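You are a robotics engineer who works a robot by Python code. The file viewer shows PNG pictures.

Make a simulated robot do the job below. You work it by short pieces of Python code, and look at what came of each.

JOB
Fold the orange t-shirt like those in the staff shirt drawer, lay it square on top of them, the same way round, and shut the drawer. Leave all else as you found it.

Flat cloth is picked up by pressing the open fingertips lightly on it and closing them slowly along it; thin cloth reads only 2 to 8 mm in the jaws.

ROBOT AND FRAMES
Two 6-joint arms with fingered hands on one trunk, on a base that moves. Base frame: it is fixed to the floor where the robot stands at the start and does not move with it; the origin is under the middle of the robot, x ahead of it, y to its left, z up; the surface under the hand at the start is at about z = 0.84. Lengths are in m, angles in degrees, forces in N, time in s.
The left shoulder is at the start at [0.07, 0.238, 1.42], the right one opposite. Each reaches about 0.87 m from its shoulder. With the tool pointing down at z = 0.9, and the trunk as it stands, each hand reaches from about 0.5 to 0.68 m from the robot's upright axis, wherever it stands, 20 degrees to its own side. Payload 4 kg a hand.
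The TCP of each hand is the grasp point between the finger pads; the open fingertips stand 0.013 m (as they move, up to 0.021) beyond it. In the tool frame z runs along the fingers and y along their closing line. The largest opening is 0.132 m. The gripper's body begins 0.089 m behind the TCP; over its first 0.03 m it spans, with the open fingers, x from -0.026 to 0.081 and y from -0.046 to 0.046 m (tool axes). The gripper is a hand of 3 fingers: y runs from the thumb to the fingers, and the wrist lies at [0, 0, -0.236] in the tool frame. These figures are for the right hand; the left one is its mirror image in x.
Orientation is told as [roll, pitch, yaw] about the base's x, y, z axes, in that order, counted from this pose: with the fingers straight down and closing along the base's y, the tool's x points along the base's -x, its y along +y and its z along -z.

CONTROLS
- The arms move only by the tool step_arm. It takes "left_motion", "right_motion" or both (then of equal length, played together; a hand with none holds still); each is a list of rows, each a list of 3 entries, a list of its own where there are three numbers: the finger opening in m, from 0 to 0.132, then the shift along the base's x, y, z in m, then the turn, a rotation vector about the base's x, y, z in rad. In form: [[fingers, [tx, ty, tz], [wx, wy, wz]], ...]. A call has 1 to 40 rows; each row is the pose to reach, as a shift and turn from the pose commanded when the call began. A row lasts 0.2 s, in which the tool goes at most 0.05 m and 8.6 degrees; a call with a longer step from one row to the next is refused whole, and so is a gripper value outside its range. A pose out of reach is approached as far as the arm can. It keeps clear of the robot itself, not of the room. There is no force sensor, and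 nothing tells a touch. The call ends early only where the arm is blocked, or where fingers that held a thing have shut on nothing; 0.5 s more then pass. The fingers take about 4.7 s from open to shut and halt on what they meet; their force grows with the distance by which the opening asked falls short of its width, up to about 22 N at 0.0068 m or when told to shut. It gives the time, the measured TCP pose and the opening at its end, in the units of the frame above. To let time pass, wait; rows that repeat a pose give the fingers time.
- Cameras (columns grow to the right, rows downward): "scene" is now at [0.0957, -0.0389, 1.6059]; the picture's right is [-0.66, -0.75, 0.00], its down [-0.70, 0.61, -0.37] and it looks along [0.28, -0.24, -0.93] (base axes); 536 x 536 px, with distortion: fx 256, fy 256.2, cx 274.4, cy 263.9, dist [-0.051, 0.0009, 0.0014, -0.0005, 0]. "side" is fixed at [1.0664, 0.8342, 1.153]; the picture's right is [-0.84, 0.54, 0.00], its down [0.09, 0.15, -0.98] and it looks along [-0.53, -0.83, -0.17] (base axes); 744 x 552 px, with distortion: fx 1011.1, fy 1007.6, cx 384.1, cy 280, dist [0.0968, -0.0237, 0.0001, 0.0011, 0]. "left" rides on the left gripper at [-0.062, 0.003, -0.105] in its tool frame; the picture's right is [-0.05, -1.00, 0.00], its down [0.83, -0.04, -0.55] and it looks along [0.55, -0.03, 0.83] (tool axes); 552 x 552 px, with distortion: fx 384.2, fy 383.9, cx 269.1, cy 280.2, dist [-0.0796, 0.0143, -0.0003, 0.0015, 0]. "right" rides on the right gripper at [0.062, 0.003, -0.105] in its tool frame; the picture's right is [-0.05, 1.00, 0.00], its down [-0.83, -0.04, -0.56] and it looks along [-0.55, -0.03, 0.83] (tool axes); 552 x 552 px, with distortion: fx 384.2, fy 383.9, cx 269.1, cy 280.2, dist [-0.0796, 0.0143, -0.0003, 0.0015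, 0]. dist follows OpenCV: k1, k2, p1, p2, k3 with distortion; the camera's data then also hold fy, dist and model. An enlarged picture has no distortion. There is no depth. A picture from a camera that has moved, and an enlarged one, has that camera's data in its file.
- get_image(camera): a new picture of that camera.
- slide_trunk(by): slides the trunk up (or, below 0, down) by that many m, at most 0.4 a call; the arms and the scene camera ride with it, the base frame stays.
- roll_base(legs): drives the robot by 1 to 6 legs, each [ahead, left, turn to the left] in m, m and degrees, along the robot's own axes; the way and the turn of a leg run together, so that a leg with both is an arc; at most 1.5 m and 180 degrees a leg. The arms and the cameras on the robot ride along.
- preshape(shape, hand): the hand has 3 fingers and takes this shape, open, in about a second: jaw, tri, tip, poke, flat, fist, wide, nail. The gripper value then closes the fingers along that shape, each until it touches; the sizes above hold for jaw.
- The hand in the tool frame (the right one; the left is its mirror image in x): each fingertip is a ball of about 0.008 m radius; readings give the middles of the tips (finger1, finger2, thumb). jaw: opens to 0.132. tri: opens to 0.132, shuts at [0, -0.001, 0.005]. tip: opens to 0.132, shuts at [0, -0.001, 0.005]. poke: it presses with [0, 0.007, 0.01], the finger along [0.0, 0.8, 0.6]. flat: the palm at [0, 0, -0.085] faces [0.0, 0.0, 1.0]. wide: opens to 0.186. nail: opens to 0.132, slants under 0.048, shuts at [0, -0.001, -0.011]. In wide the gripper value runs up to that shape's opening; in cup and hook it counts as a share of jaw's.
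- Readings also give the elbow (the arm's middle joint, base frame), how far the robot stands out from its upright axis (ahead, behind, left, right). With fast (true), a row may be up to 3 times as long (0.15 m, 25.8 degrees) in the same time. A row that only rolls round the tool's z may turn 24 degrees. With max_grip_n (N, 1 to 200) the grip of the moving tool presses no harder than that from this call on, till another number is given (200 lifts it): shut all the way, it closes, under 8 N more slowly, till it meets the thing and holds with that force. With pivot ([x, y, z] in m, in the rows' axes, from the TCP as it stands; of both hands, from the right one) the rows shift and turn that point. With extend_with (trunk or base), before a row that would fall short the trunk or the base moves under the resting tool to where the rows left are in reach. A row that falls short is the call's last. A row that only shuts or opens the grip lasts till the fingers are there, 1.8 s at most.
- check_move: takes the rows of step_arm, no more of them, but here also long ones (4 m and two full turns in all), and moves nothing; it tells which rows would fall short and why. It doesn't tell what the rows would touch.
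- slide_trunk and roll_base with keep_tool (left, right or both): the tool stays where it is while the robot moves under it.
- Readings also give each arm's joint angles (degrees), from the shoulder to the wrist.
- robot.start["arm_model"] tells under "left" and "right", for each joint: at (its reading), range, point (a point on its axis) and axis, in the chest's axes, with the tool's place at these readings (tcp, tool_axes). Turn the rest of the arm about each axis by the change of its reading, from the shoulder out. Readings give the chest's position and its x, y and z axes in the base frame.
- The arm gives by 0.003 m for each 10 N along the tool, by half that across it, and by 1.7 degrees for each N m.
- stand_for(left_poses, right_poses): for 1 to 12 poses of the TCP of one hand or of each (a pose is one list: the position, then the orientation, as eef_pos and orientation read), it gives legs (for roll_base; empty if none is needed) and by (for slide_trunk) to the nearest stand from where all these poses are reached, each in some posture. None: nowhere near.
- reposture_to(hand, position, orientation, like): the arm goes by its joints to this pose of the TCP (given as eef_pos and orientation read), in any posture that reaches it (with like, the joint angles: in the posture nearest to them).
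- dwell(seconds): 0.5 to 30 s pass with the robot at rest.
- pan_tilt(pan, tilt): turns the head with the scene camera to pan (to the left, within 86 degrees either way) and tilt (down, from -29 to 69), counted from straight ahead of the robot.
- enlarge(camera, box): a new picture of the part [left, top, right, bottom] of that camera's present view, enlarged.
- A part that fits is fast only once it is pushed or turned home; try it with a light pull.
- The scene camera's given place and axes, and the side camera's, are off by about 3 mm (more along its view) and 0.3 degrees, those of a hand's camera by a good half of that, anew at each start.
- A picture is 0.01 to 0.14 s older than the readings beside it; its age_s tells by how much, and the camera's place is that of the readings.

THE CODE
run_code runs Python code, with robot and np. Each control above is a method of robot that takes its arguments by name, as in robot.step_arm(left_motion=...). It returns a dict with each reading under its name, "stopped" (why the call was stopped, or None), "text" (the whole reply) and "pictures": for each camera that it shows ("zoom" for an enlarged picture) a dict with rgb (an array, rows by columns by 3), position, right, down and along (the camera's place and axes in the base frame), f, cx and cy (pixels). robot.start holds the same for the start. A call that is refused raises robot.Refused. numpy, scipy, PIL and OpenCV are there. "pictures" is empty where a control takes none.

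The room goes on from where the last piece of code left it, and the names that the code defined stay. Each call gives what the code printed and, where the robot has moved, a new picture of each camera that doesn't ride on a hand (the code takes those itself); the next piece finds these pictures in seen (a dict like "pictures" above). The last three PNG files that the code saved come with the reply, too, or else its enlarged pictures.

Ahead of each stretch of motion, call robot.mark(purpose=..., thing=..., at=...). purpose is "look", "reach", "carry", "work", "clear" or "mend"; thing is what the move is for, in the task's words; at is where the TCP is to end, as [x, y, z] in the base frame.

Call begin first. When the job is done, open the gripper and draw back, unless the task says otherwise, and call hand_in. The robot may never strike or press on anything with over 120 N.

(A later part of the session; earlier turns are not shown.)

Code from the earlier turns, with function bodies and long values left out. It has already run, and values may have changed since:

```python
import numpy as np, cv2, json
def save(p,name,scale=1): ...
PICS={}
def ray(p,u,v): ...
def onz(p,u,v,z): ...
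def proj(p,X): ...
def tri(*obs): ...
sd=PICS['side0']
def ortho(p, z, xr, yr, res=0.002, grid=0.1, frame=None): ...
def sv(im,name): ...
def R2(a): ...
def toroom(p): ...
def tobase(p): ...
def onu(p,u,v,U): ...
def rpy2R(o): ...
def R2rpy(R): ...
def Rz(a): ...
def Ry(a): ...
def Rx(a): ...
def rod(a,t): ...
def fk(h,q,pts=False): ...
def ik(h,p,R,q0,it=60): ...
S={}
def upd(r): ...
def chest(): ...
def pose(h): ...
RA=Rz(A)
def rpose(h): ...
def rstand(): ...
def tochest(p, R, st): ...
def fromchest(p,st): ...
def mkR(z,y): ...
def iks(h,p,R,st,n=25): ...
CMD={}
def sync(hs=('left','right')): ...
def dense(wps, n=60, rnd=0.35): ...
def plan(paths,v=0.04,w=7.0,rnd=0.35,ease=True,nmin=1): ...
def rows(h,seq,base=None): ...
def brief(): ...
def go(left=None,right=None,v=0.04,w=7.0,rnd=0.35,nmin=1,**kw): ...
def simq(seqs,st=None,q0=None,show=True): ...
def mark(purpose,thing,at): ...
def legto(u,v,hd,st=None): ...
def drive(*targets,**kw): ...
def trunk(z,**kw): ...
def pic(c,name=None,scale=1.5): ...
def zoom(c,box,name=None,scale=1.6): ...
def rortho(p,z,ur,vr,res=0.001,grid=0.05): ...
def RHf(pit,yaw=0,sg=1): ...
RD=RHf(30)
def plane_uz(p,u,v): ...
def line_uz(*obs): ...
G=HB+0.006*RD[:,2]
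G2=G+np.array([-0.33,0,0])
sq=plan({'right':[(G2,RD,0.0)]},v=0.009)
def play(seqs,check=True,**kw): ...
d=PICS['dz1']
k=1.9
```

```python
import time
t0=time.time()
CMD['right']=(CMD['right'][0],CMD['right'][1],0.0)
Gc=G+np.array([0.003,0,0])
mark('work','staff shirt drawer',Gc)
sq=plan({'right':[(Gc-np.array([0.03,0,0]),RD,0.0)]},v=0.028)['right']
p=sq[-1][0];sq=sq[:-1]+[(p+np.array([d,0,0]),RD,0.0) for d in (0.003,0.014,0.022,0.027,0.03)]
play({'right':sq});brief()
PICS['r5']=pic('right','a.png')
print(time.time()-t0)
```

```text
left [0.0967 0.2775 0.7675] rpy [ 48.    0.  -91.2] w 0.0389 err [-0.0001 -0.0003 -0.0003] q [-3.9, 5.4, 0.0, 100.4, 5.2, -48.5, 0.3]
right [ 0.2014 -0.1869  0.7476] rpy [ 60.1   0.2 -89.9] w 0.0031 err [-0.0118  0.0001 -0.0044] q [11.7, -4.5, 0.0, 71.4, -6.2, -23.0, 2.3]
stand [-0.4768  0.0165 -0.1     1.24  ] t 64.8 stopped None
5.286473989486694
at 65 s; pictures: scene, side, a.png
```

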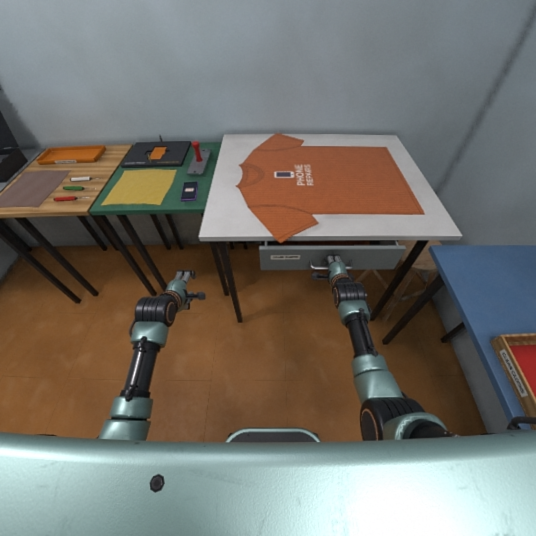

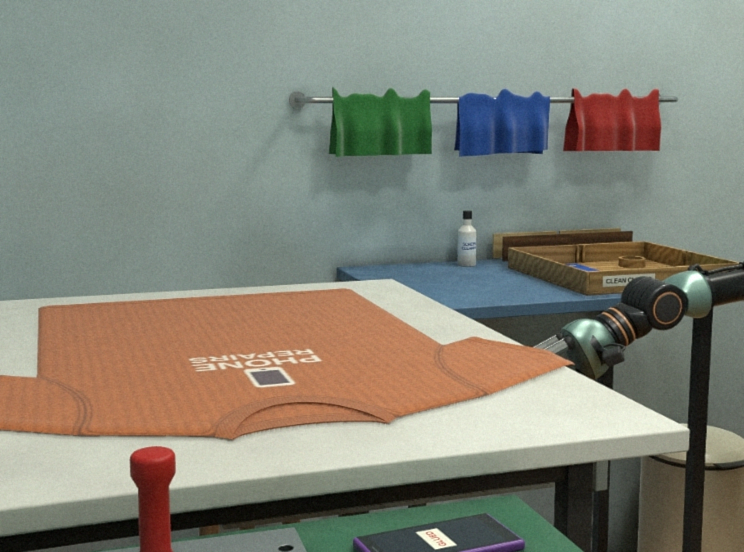

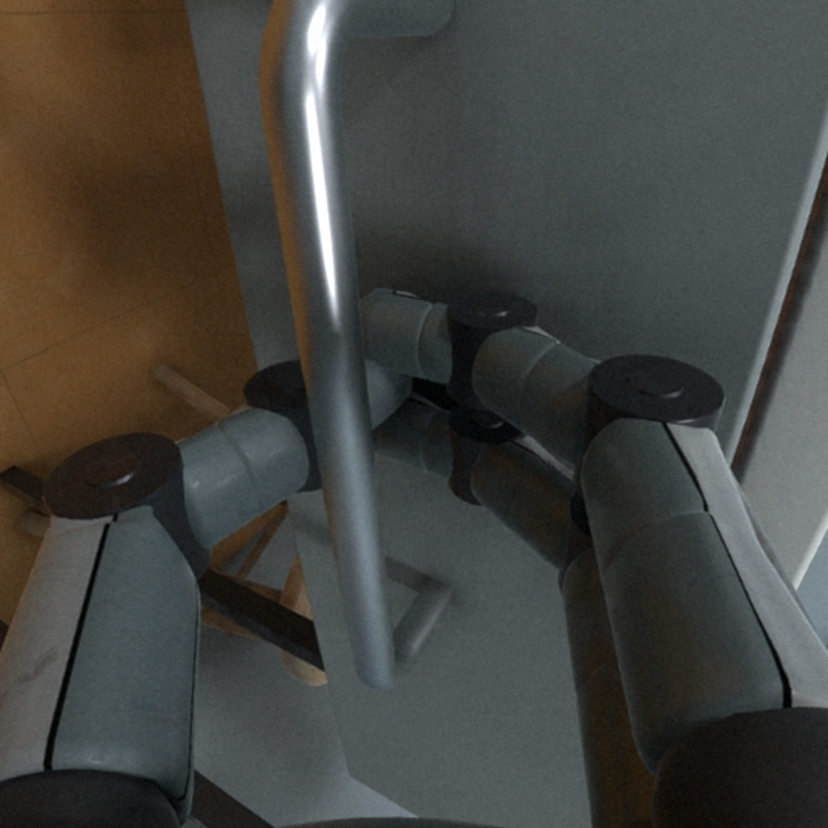

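```python
r5=PICS['r5']
t3=zoom('scene',[250,205,410,365],'a.png',1.8)
print('front top edge',onz(PICS['tz2'],400/1.6,282/1.6,0.812)@RA)
im=t3['rgb'];
print(S['right_fingertips'])
p,R=rpose('right')
for f in S['right_fingertips']: print(p+R@np.array(f))
print(toroom(onz(r5,(430)/1.5,10/1.5,0.7536)),toroom(onz(r5,(440)/1.5,592/1.5,0.7536)))
print(toroom(onz(r5,(782)/1.5,300/1.5,0.812)),toroom(onz(PICS['r3'],(755)/1.5,300/1.5,0.812)))
```

```text
front top edge [ 0.2421 -0.1722  0.812 ]
[[0.0125, -0.0019, -0.0004], [-0.012, -0.0015, -0.0003], [-0.0003, -0.0062, 0.0011]]
[ 0.2001 -0.1744  0.7462]
[ 0.2004 -0.1989  0.7464]
[ 0.1993 -0.1872  0.7417]
[ 0.2069 -0.1205  0.7536] [ 0.2045 -0.2529  0.7536]
[ 0.2162 -0.1628  0.812 ] [ 0.2394 -0.1677  0.812 ]
at 65 s; pictures: a.png
```

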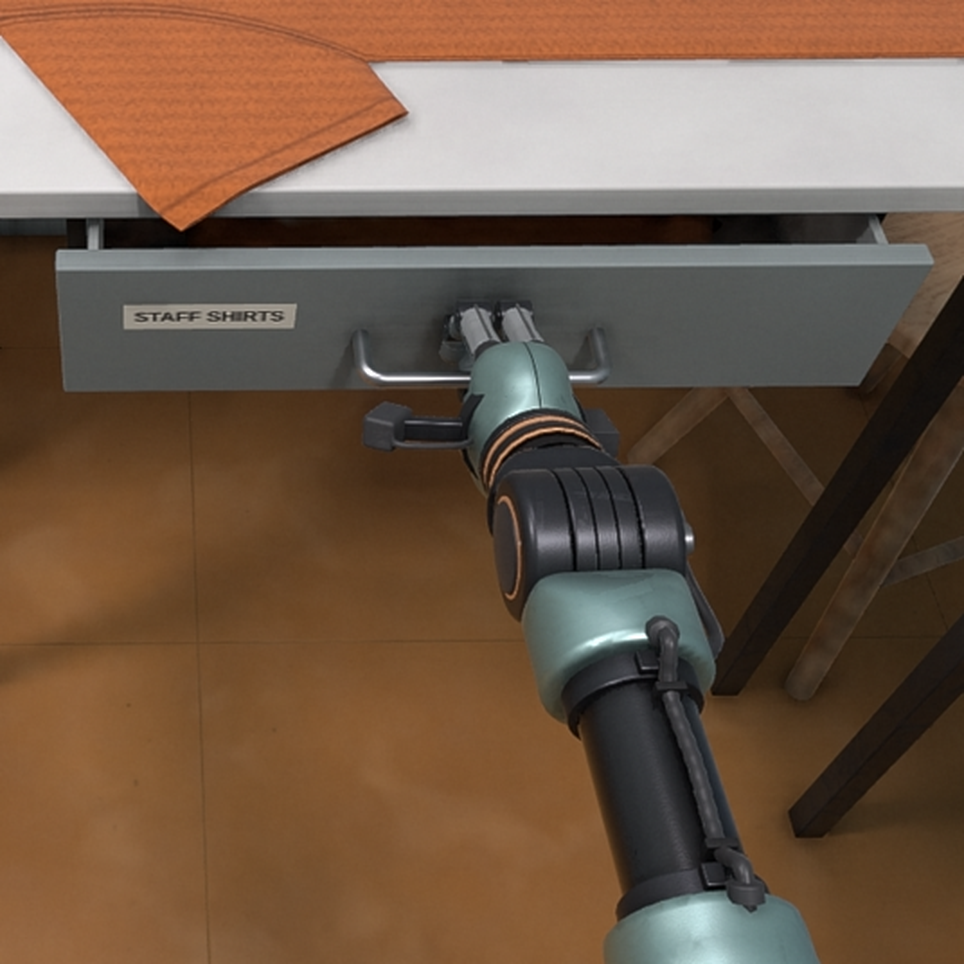

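```python
p,R,w=CMD['right'];p=p-np.array([0.006,0,0.0007]);CMD['right']=(p,R,w)
mark('work','staff shirt drawer',p+np.array([0.033,0,0]))
play({'right':[(p+np.array([d,0,0]),RD,0.0) for d in (0.008,0.018,0.027,0.033)]});brief();print(S['right_fingertips'])
r6=pic('right','a.png')
t3=zoom('scene',[250,205,410,365],'b.png',1.8)
```

```text
left [0.0968 0.2776 0.7674] rpy [ 48.    0.  -91.2] w 0.0389 err [-0.     -0.0002 -0.0004] q [-3.9, 5.4, 0.0, 100.5, 5.2, -48.5, 0.3]
right [ 0.2349 -0.1868  0.7477] rpy [ 60.1   0.1 -89.8] w 0.0015 err [-0.0052  0.0002 -0.0036] q [18.7, -4.1, 0.0, 61.9, -7.1, -20.6, 3.8]
stand [-0.4768  0.0165 -0.1     1.24  ] t 66.0 stopped None
[[0.0114, -0.0022, 0.0009], [-0.0117, -0.0019, 0.0015], [-0.0001, -0.0071, 0.0018]]
at 66 s; pictures: scene, side, a.png, b.png
```

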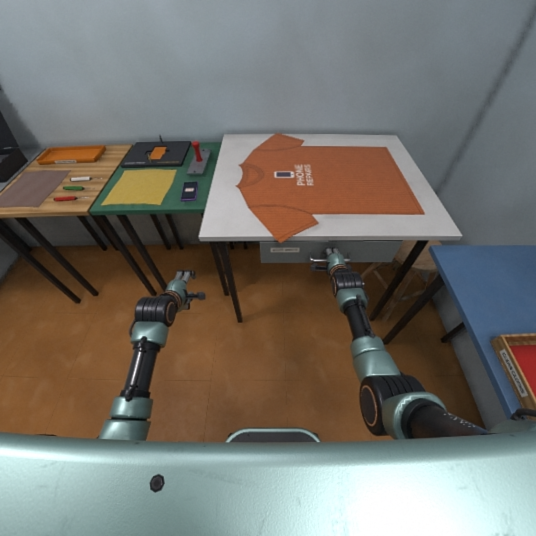

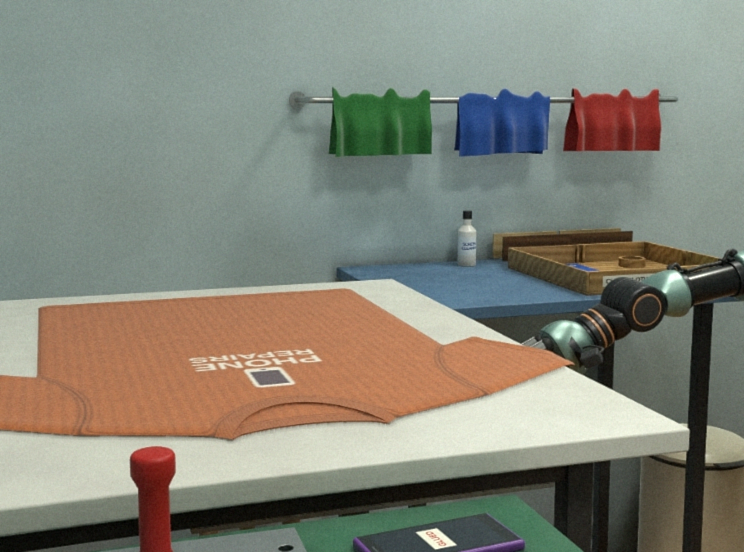

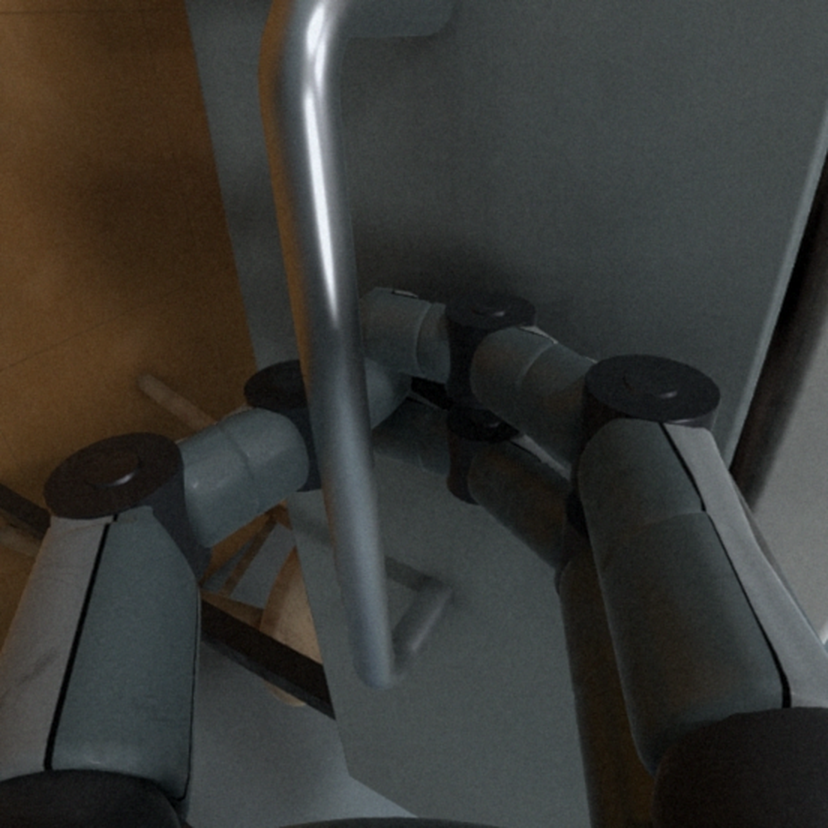

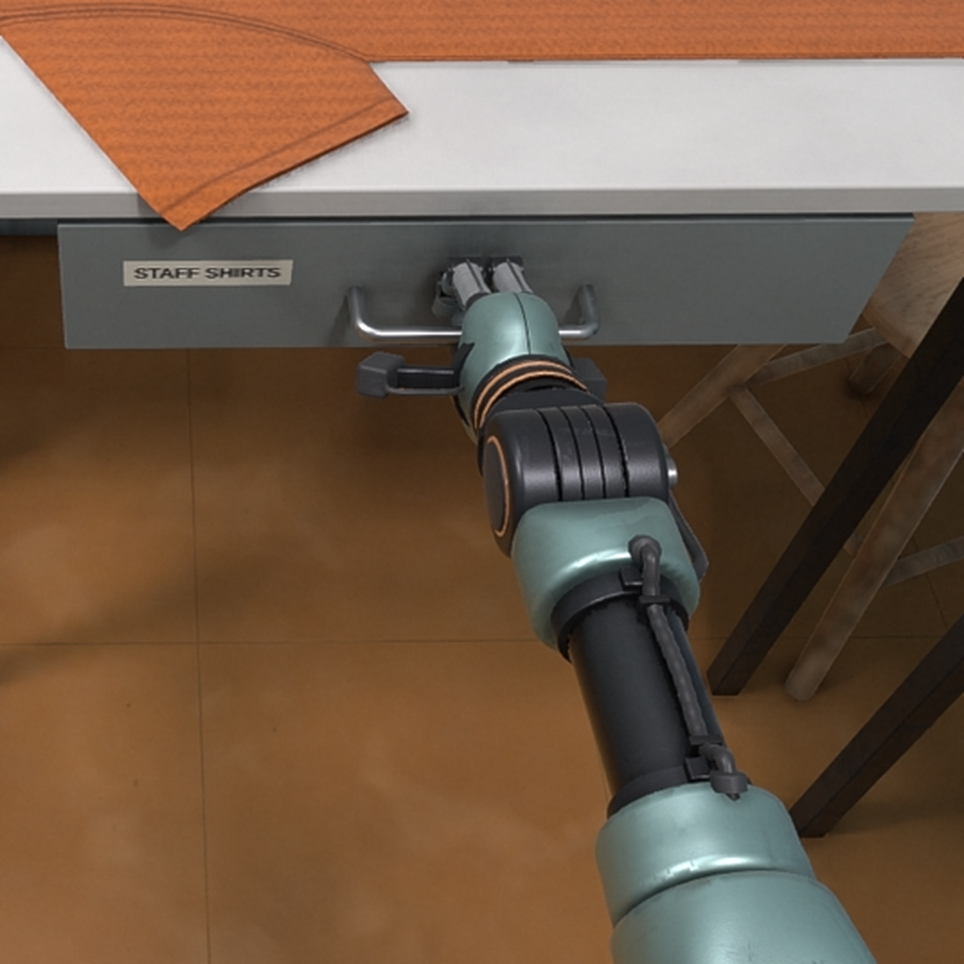

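```python
RV=RHf(90)
p=CMD['right'][0]
mark('clear','staff shirt drawer handle',G-0.08*RD[:,2])
rel=[(np.array([0.228,-0.187,0.7505]),RD,0.014),(np.array([0.222,-0.187,0.7505]),RD,0.018),(np.array([0.217,-0.187,0.751]),RD,0.023),(np.array([0.213,-0.187,0.7515]),RD,0.028),(G,RD,0.032),(G-0.008*RD[:,2],RD,0.036),(G-0.03*RD[:,2],RD,0.04),(G-0.06*RD[:,2],RD,0.044)]
play({'right':rel})
FL=0.4605
PL=np.array([FL,0.112,0.853]);PR=np.array([FL,-0.513,0.853])
STP=np.array([-0.08,-0.20,0,1.40]);st=rstand();off=np.array([st[0]-STP[0],st[1]-STP[1],st[3]-STP[3]+0.085])
mark('reach','orange t-shirt',PR+np.array([0,0,0.085]))
sq=plan({'left':[(PL+off,RV,0.05)],'right':[(PR+off,RV,0.05)]});simq(sq)
play(sq)
trunk(1.40)
drive(tuple(STP[:3]));brief()
upd(robot.pan_tilt(pan=0,tilt=58))
pl=pic('left','a.png');pr=pic('right','b.png');ps=pic('scene')
```

```text
left n 11 maxerr 0.0000 maxstep 7.2 min [  -4.    6.    0.   80.    5. -104.   -2.] max [ 24.  11.   0. 101.  10. -48.   1.] end [  24.   11.    0.   80.   10. -104.   -2.]
right n 11 maxerr 0.0000 maxstep 9.6 min [   2.   -6.    0.   80.   -5. -104.   -2.] max [ 24.  11.   0.  95.  10. -32.   0.] end [  24.   11.    0.   80.   10. -104.   -2.]
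left [0.4568 0.1145 0.9376] rpy [ -0.2   0.  -89.7] w 0.0504 err [0. 0. 0.] q [23.8, 10.9, 0.0, 80.9, 10.4, -104.8, -1.4]
right [ 0.4597 -0.5104  0.9384] rpy [ -0.2   0.2 -89.6] w 0.0488 err [0. 0. 0.] q [24.6, 10.6, 0.0, 79.9, 10.2, -104.7, -2.3]
stand [-0.0827 -0.1982 -0.3     1.3994] t 76.7 stopped None
at 78 s; pictures: scene, side, a.png, b.png
```

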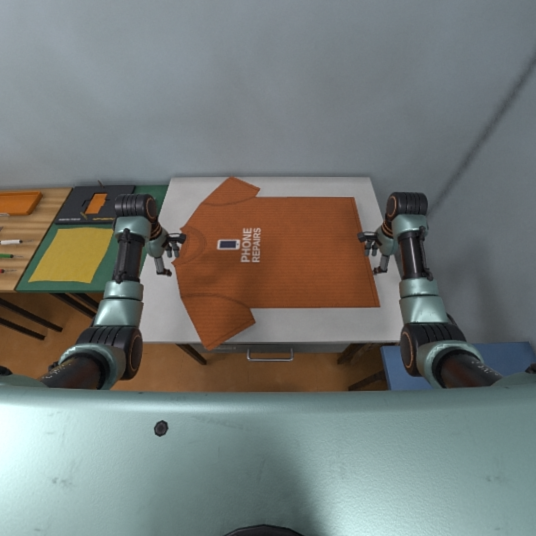

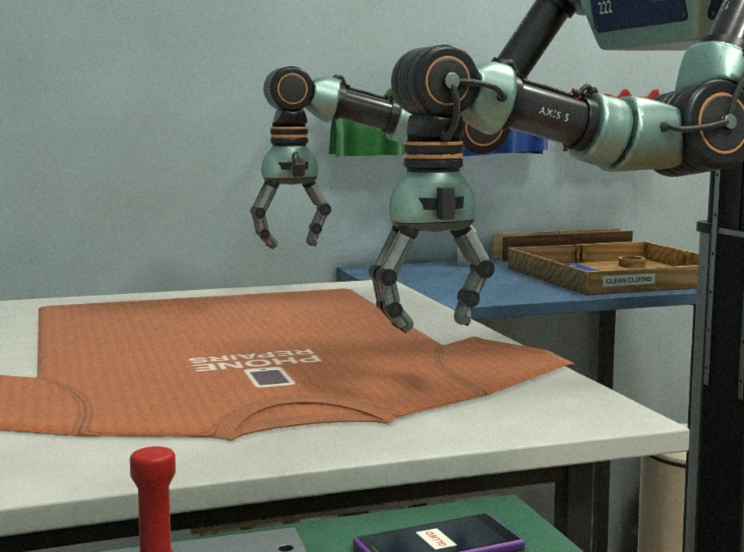

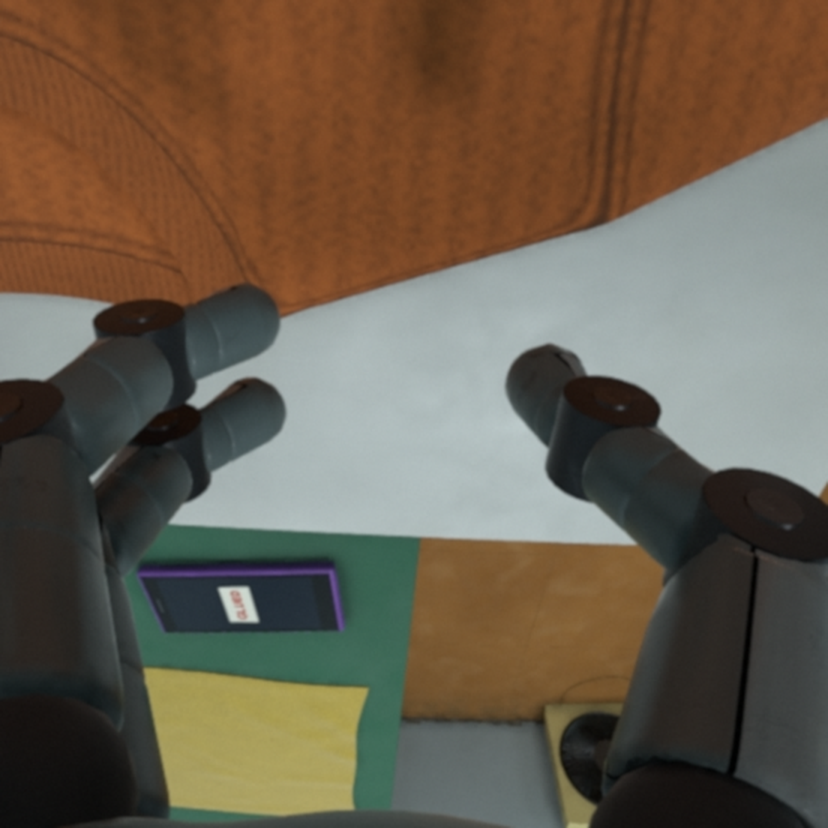

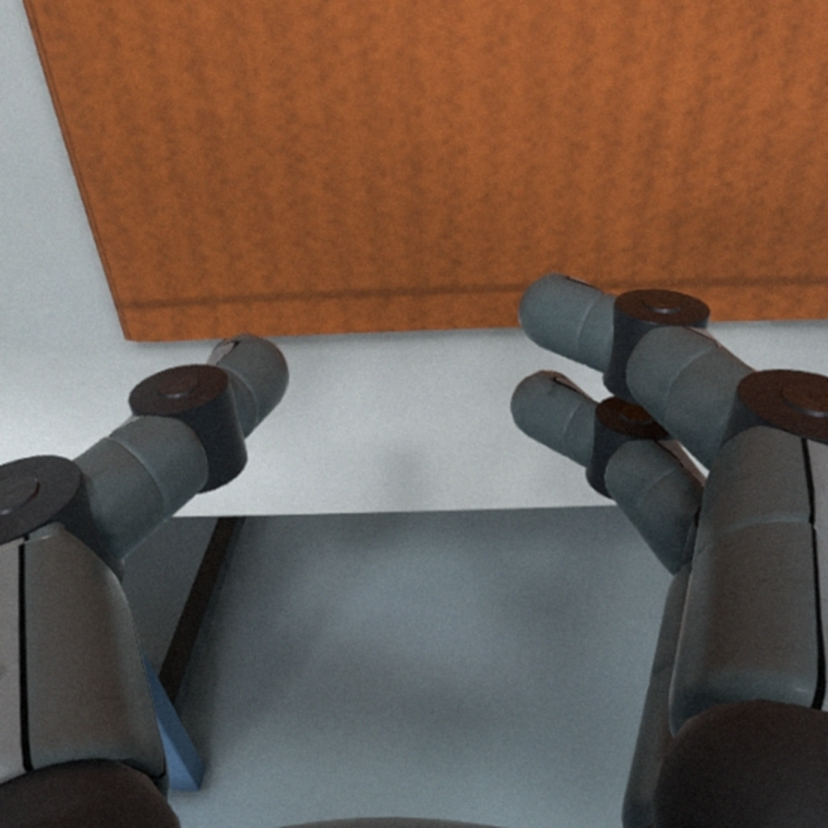

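```python
pz=zoom('scene',[140,130,410,400])
print('hem corner',toroom(onz(pr,127/1.5,339/1.5,0.843)),'hem',toroom(onz(pr,450/1.5,330/1.5,0.843)))
print('shoulder pt',toroom(onz(pl,607/1.5,222/1.5,0.843)),'neck',toroom(onz(pl,283/1.5,316/1.5,0.843)))
uv=proj(pz,tobase([0.347,-0.535,0.843]));print(uv)
a=rortho(pz,0.843,(0.15,1.05),(-0.7,0.33));sv(a,'a.png')
print('tri hem corner',toroom(tri((pr,127/1.5,339/1.5),(sd,355,289.5))[0]))
print('table edge r',toroom(onz(pr,400/1.5,512/1.5,0.84)),'l',toroom(onz(pl,400/1.5,537/1.5,0.84)))
zr=zoom('right',[40,160,200,320],'b.png')
zs=zoom('side',[190,360,410,470],'c.png',1.4)
```

```text
hem corner [ 0.3492 -0.5393  0.843 ] hem [ 0.4751 -0.5419  0.843 ]
shoulder pt [0.3868 0.1006 0.843 ] neck [0.4996 0.142  0.843 ]
[[472.1985 350.3955   0.8031]]
tri hem corner [ 0.3451 -0.5407  0.8399]
table edge r [ 0.4513 -0.6366  0.84  ] l [0.4497 0.2573 0.84  ]
at 78 s; pictures: a.png, b.png, c.png
```

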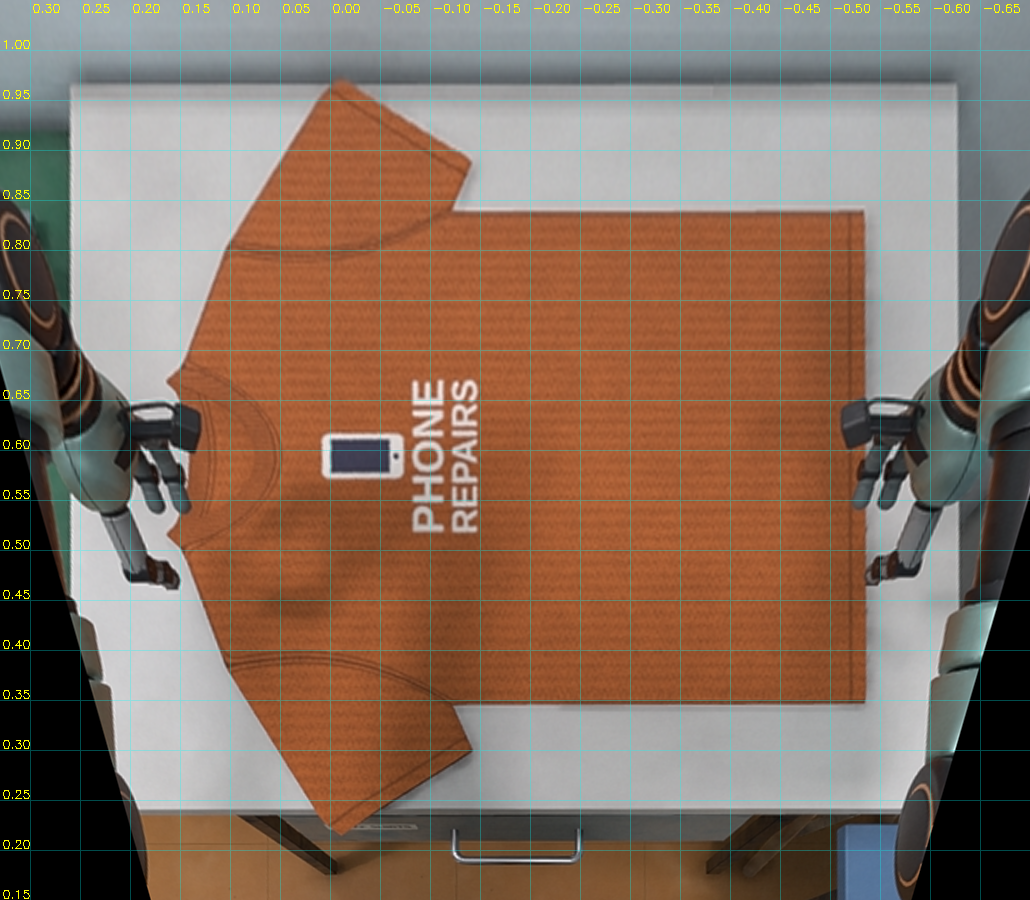

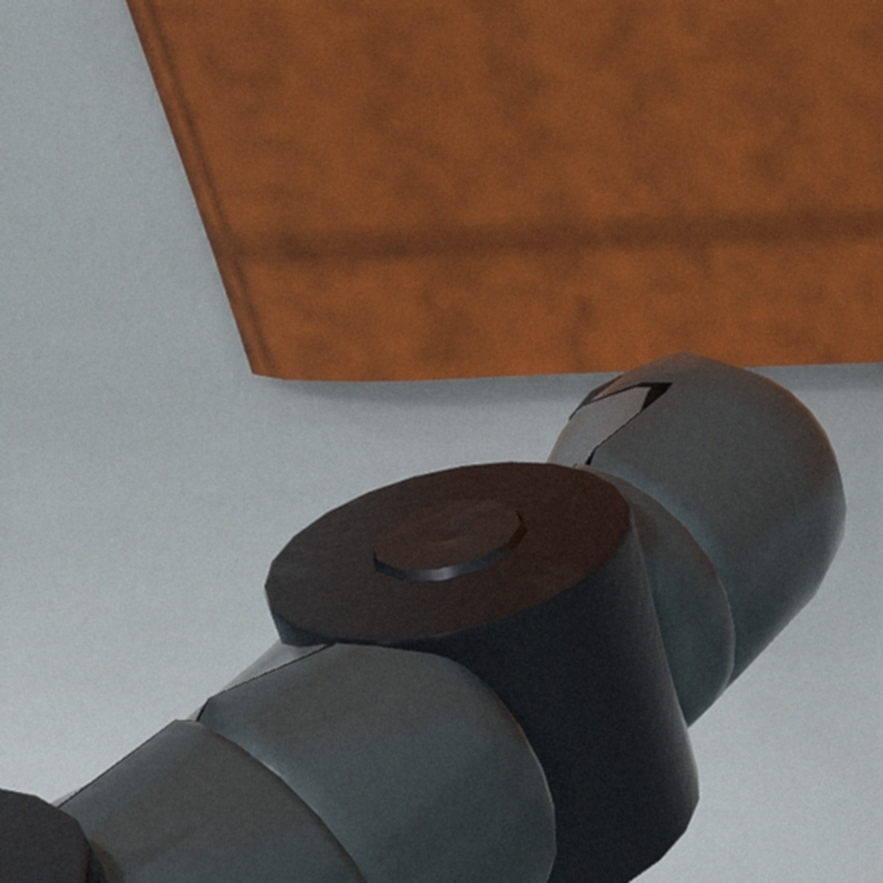

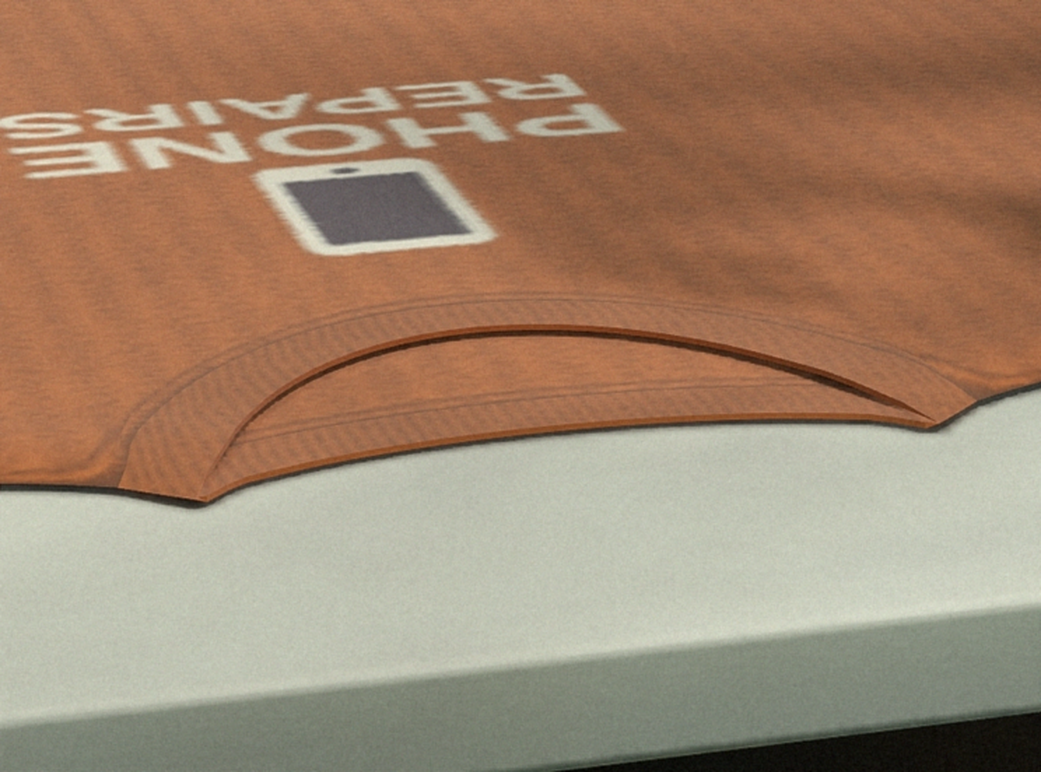

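```python
PL=np.array([FL,0.104,0.854]);PR=np.array([FL,-0.516,0.854])
mark('reach','orange t-shirt',PR)
CMD['left']=(*CMD['left'][:2],0.05);CMD['right']=(*CMD['right'][:2],0.05)
up=np.array([0,0,1.])
sq=plan({'left':[(PL+0.012*up,RV,0.05)],'right':[(PR+0.012*up,RV,0.05)]},v=0.025)
for h,P in (('left',PL),('right',PR)): sq[h]+=[(P+0.005*up,RV,0.05),(P,RV,0.05)]
print(S['left_fingertips'],S['right_fingertips'])
play(sq);brief();print(S['left_fingertips'],S['right_fingertips'])
pl=pic('left','a.png');pr=pic('right','b.png')
def zat(c,X,half,name=None,scale=1.4):
    p=sd if c=='side' else pic(c)
    uv=proj(p,tobase(X))[0];H,W=p['rgb'].shape[:2];hw=half*W/H
    x=min(max(uv[0],hw),W-hw);y=min(max(uv[1],half),H-half)
    return zoom(c,[x-hw,y-half,x+hw,y+half],name,scale)
zs=zat('side',PL,60,'c.png')
```

```text
[[-0.0124, 0.0336, 0.0048], [0.0118, 0.0331, 0.0055], [0.001, -0.0337, 0.0039]] [[0.0124, 0.0321, 0.0042], [-0.0122, 0.0317, 0.0049], [0.0002, -0.0333, 0.0046]]
left [0.4596 0.1043 0.8555] rpy [  0.3   0.  -90.2] w 0.0504 err [-0.0009  0.0003  0.0015] q [23.5, 8.0, 0.0, 66.7, 7.3, -90.0, -3.2]
right [ 0.4603 -0.5159  0.856 ] rpy [  0.2   0.2 -90.1] w 0.0493 err [-0.0002  0.0001  0.002 ] q [24.2, 9.7, 0.0, 65.4, 9.1, -89.6, -4.0]
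stand [-0.0827 -0.1981 -0.3     1.3995] t 79.6 stopped None
[[-0.0124, 0.0336, 0.0048], [0.0118, 0.0331, 0.0055], [0.001, -0.0337, 0.0039]] [[0.0124, 0.0321, 0.0042], [-0.0122, 0.0317, 0.0049], [0.0002, -0.0333, 0.0046]]
at 80 s; pictures: scene, side, a.png, b.png, c.png
```

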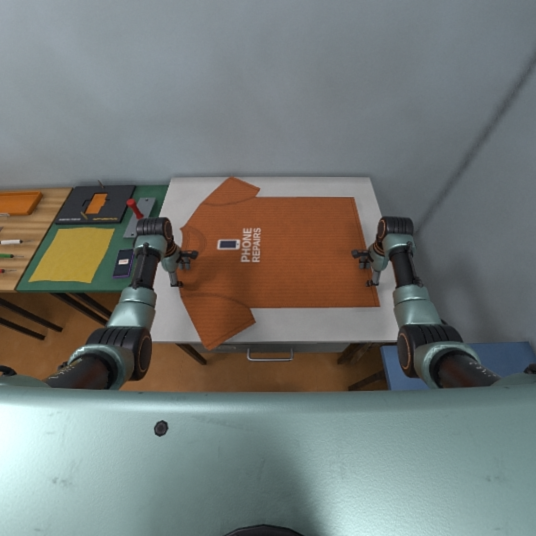

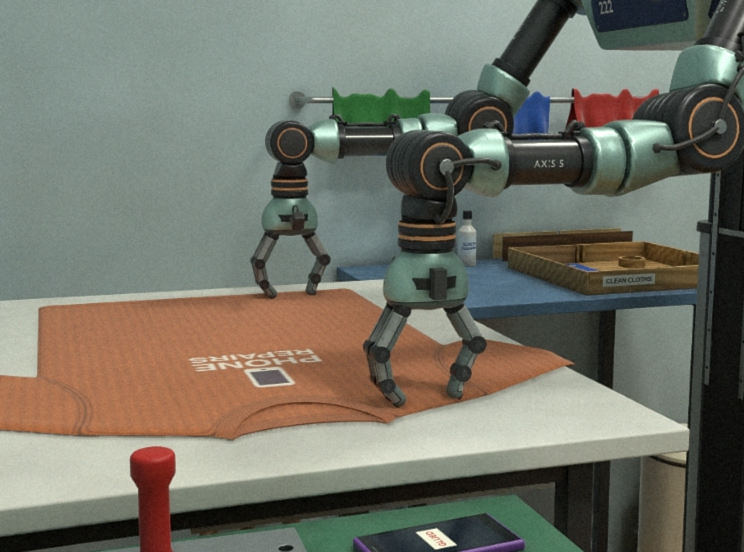

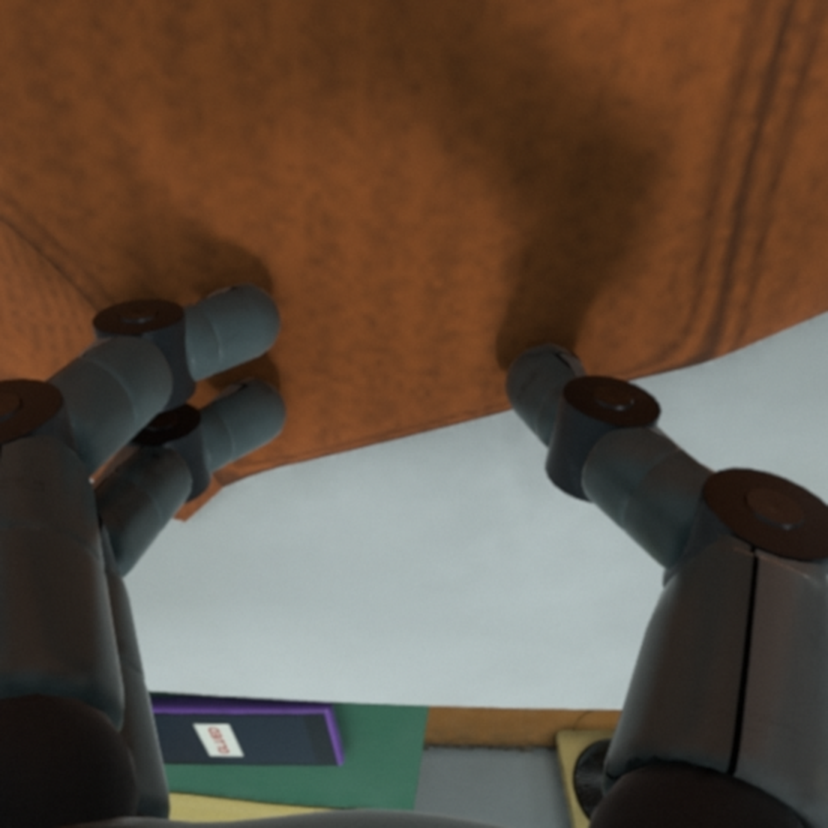

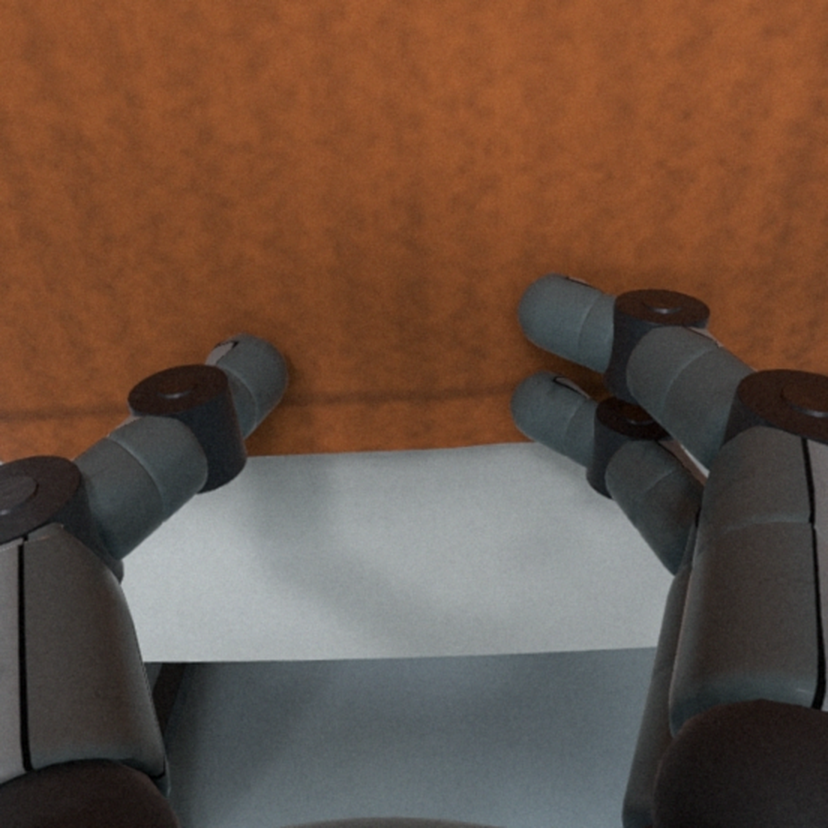

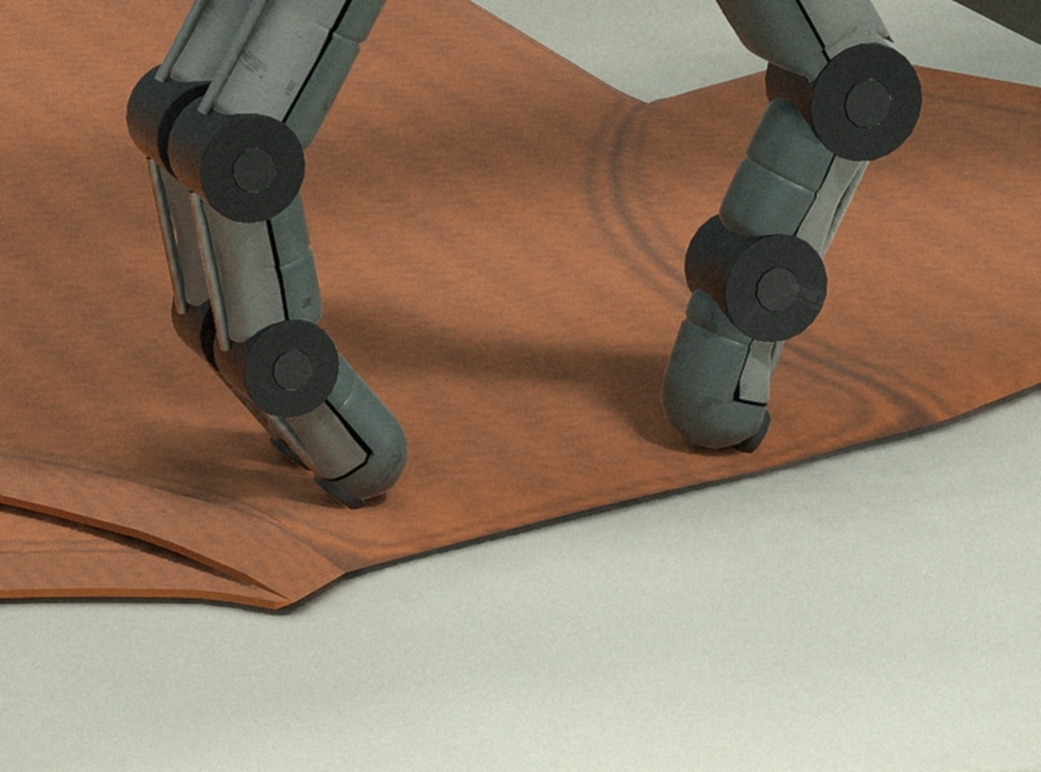

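```python
PL[2]=0.8505;PR[2]=0.8505
mark('work','orange t-shirt',PR)
play({'left':[(PL,RV,0.05)],'right':[(PR,RV,0.05)]});brief();print(S['left_fingertips'],S['right_fingertips'])
ws=[0.046,0.042,0.038,0.034,0.030,0.026,0.022,0.018,0.014,0.0]
play({'left':[(PL,RV,w) for w in ws],'right':[(PR,RV,w) for w in ws]});brief();print(S['left_fingertips'],S['right_fingertips'])
pl=pic('left','a.png');pr=pic('right','b.png');zs=zat('side',PL,60,'c.png')
```

```text
left [0.4598 0.1042 0.8559] rpy [  0.4   0.  -90.2] w 0.0488 err [-0.0007  0.0002  0.0054] q [23.5, 8.0, 0.0, 66.8, 7.4, -90.0, -3.2]
right [ 0.4604 -0.5159  0.8559] rpy [  0.2   0.2 -90.1] w 0.0495 err [-0.0001  0.0001  0.0054] q [24.2, 9.7, 0.0, 65.4, 9.0, -89.6, -4.0]
stand [-0.0827 -0.1981 -0.3     1.3994] t 80.0 stopped None
[[-0.0115, 0.0319, 0.0049], [0.0123, 0.0322, 0.0048], [0.001, -0.0337, 0.0039]] [[0.0124, 0.0321, 0.0042], [-0.0108, 0.0327, 0.0051], [0.0002, -0.0333, 0.0046]]
left [0.4602 0.1035 0.8545] rpy [  0.2   0.  -90.2] w 0.0088 err [-0.0003 -0.0005  0.004 ] q [23.6, 7.8, 0.0, 66.4, 7.2, -89.9, -3.2]
right [ 0.46   -0.5156  0.8548] rpy [  0.1   0.3 -90.1] w 0.0075 err [-0.0005  0.0004  0.0043] q [24.1, 9.6, 0.0, 65.4, 9.1, -89.5, -4.0]
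stand [-0.0827 -0.1981 -0.3     1.3994] t 84.1 stopped None
[[-0.0115, 0.0102, 0.004], [0.012, 0.0096, 0.0043], [0.0008, -0.0065, 0.0014]] [[0.0122, 0.0065, 0.0034], [-0.0116, 0.0075, 0.003], [0.0005, -0.0069, 0.0009]]
at 84 s; pictures: scene, side, a.png, b.png, c.png
```

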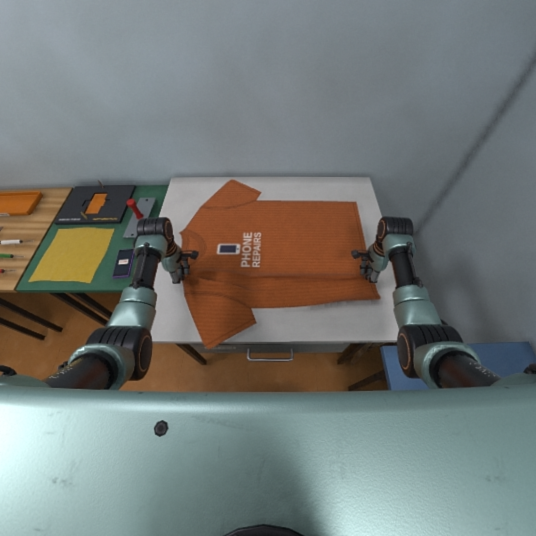

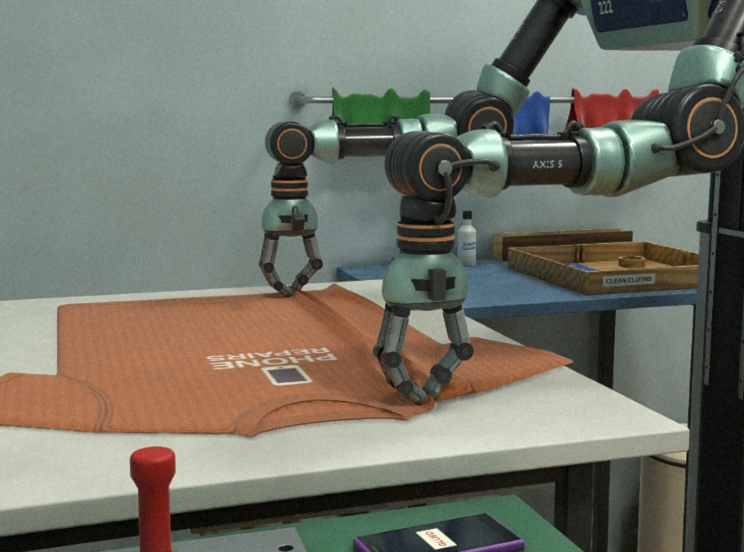

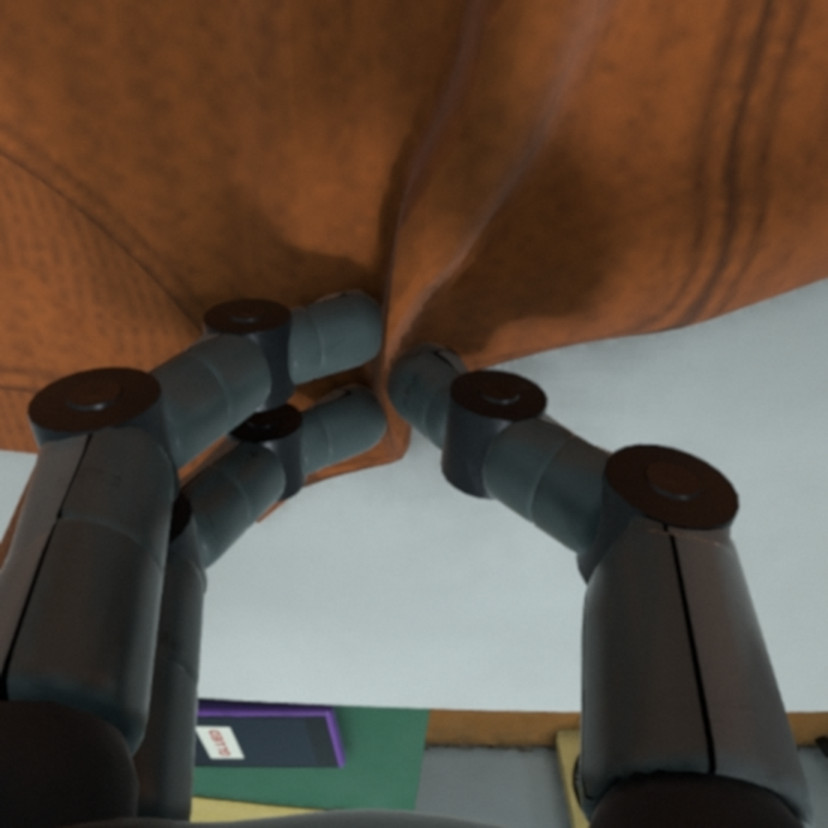

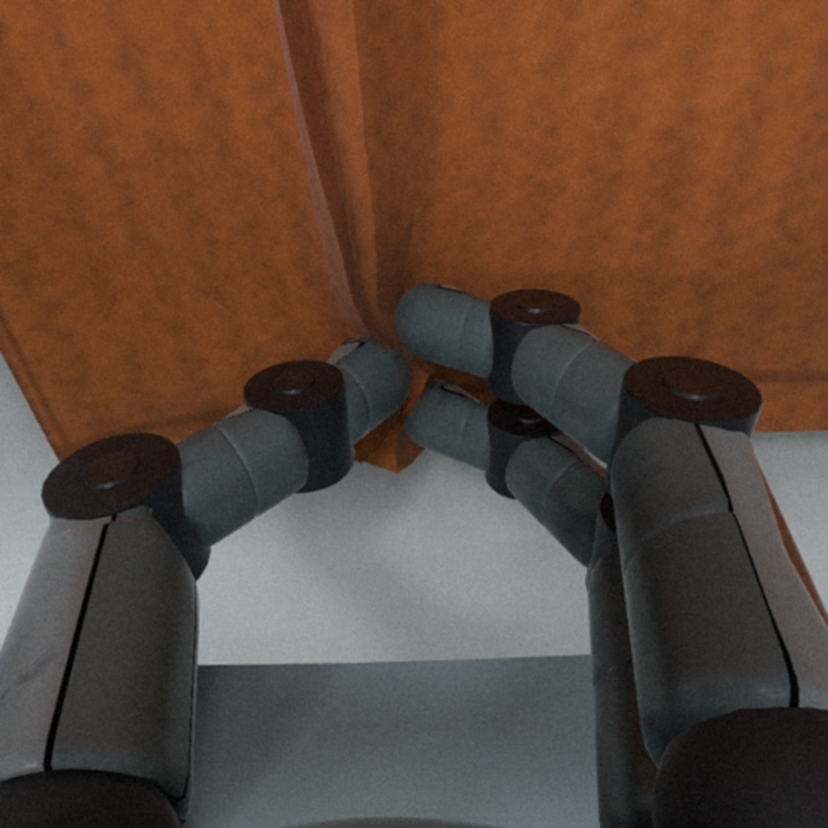

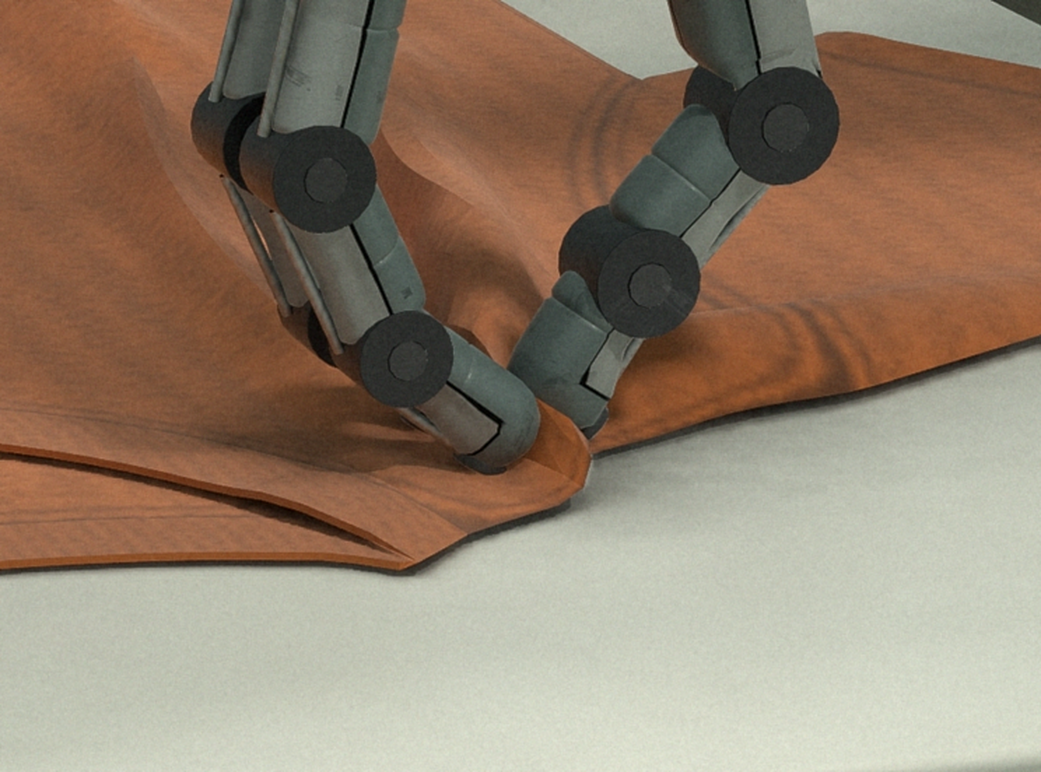

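```python
mark('work','orange t-shirt',PR+0.09*up)
go(left=[(PL+0.09*up,RHf(84),0)],right=[(PR+0.09*up,RHf(84),0)],v=0.018);brief()
pl=pic('left','a.png');pr=pic('right','b.png');zs=zoom('side',[180,170,560,452],'c.png',1.4)
```

```text
left [0.4602 0.1026 0.9438] rpy [  5.9  -0.  -89.9] w 0.0079 err [-0.0003 -0.0014  0.0033] q [20.0, 10.1, 0.0, 87.5, 10.0, -101.5, -0.3]
right [ 0.4601 -0.5161  0.9445] rpy [  5.9   0.1 -90.1] w 0.0073 err [-0.0004 -0.0001  0.004 ] q [20.3, 12.6, 0.0, 86.7, 12.5, -101.1, -0.6]
stand [-0.0827 -0.1981 -0.3     1.3994] t 85.9 stopped None
at 87 s; pictures: scene, side, a.png, b.png, c.png
```

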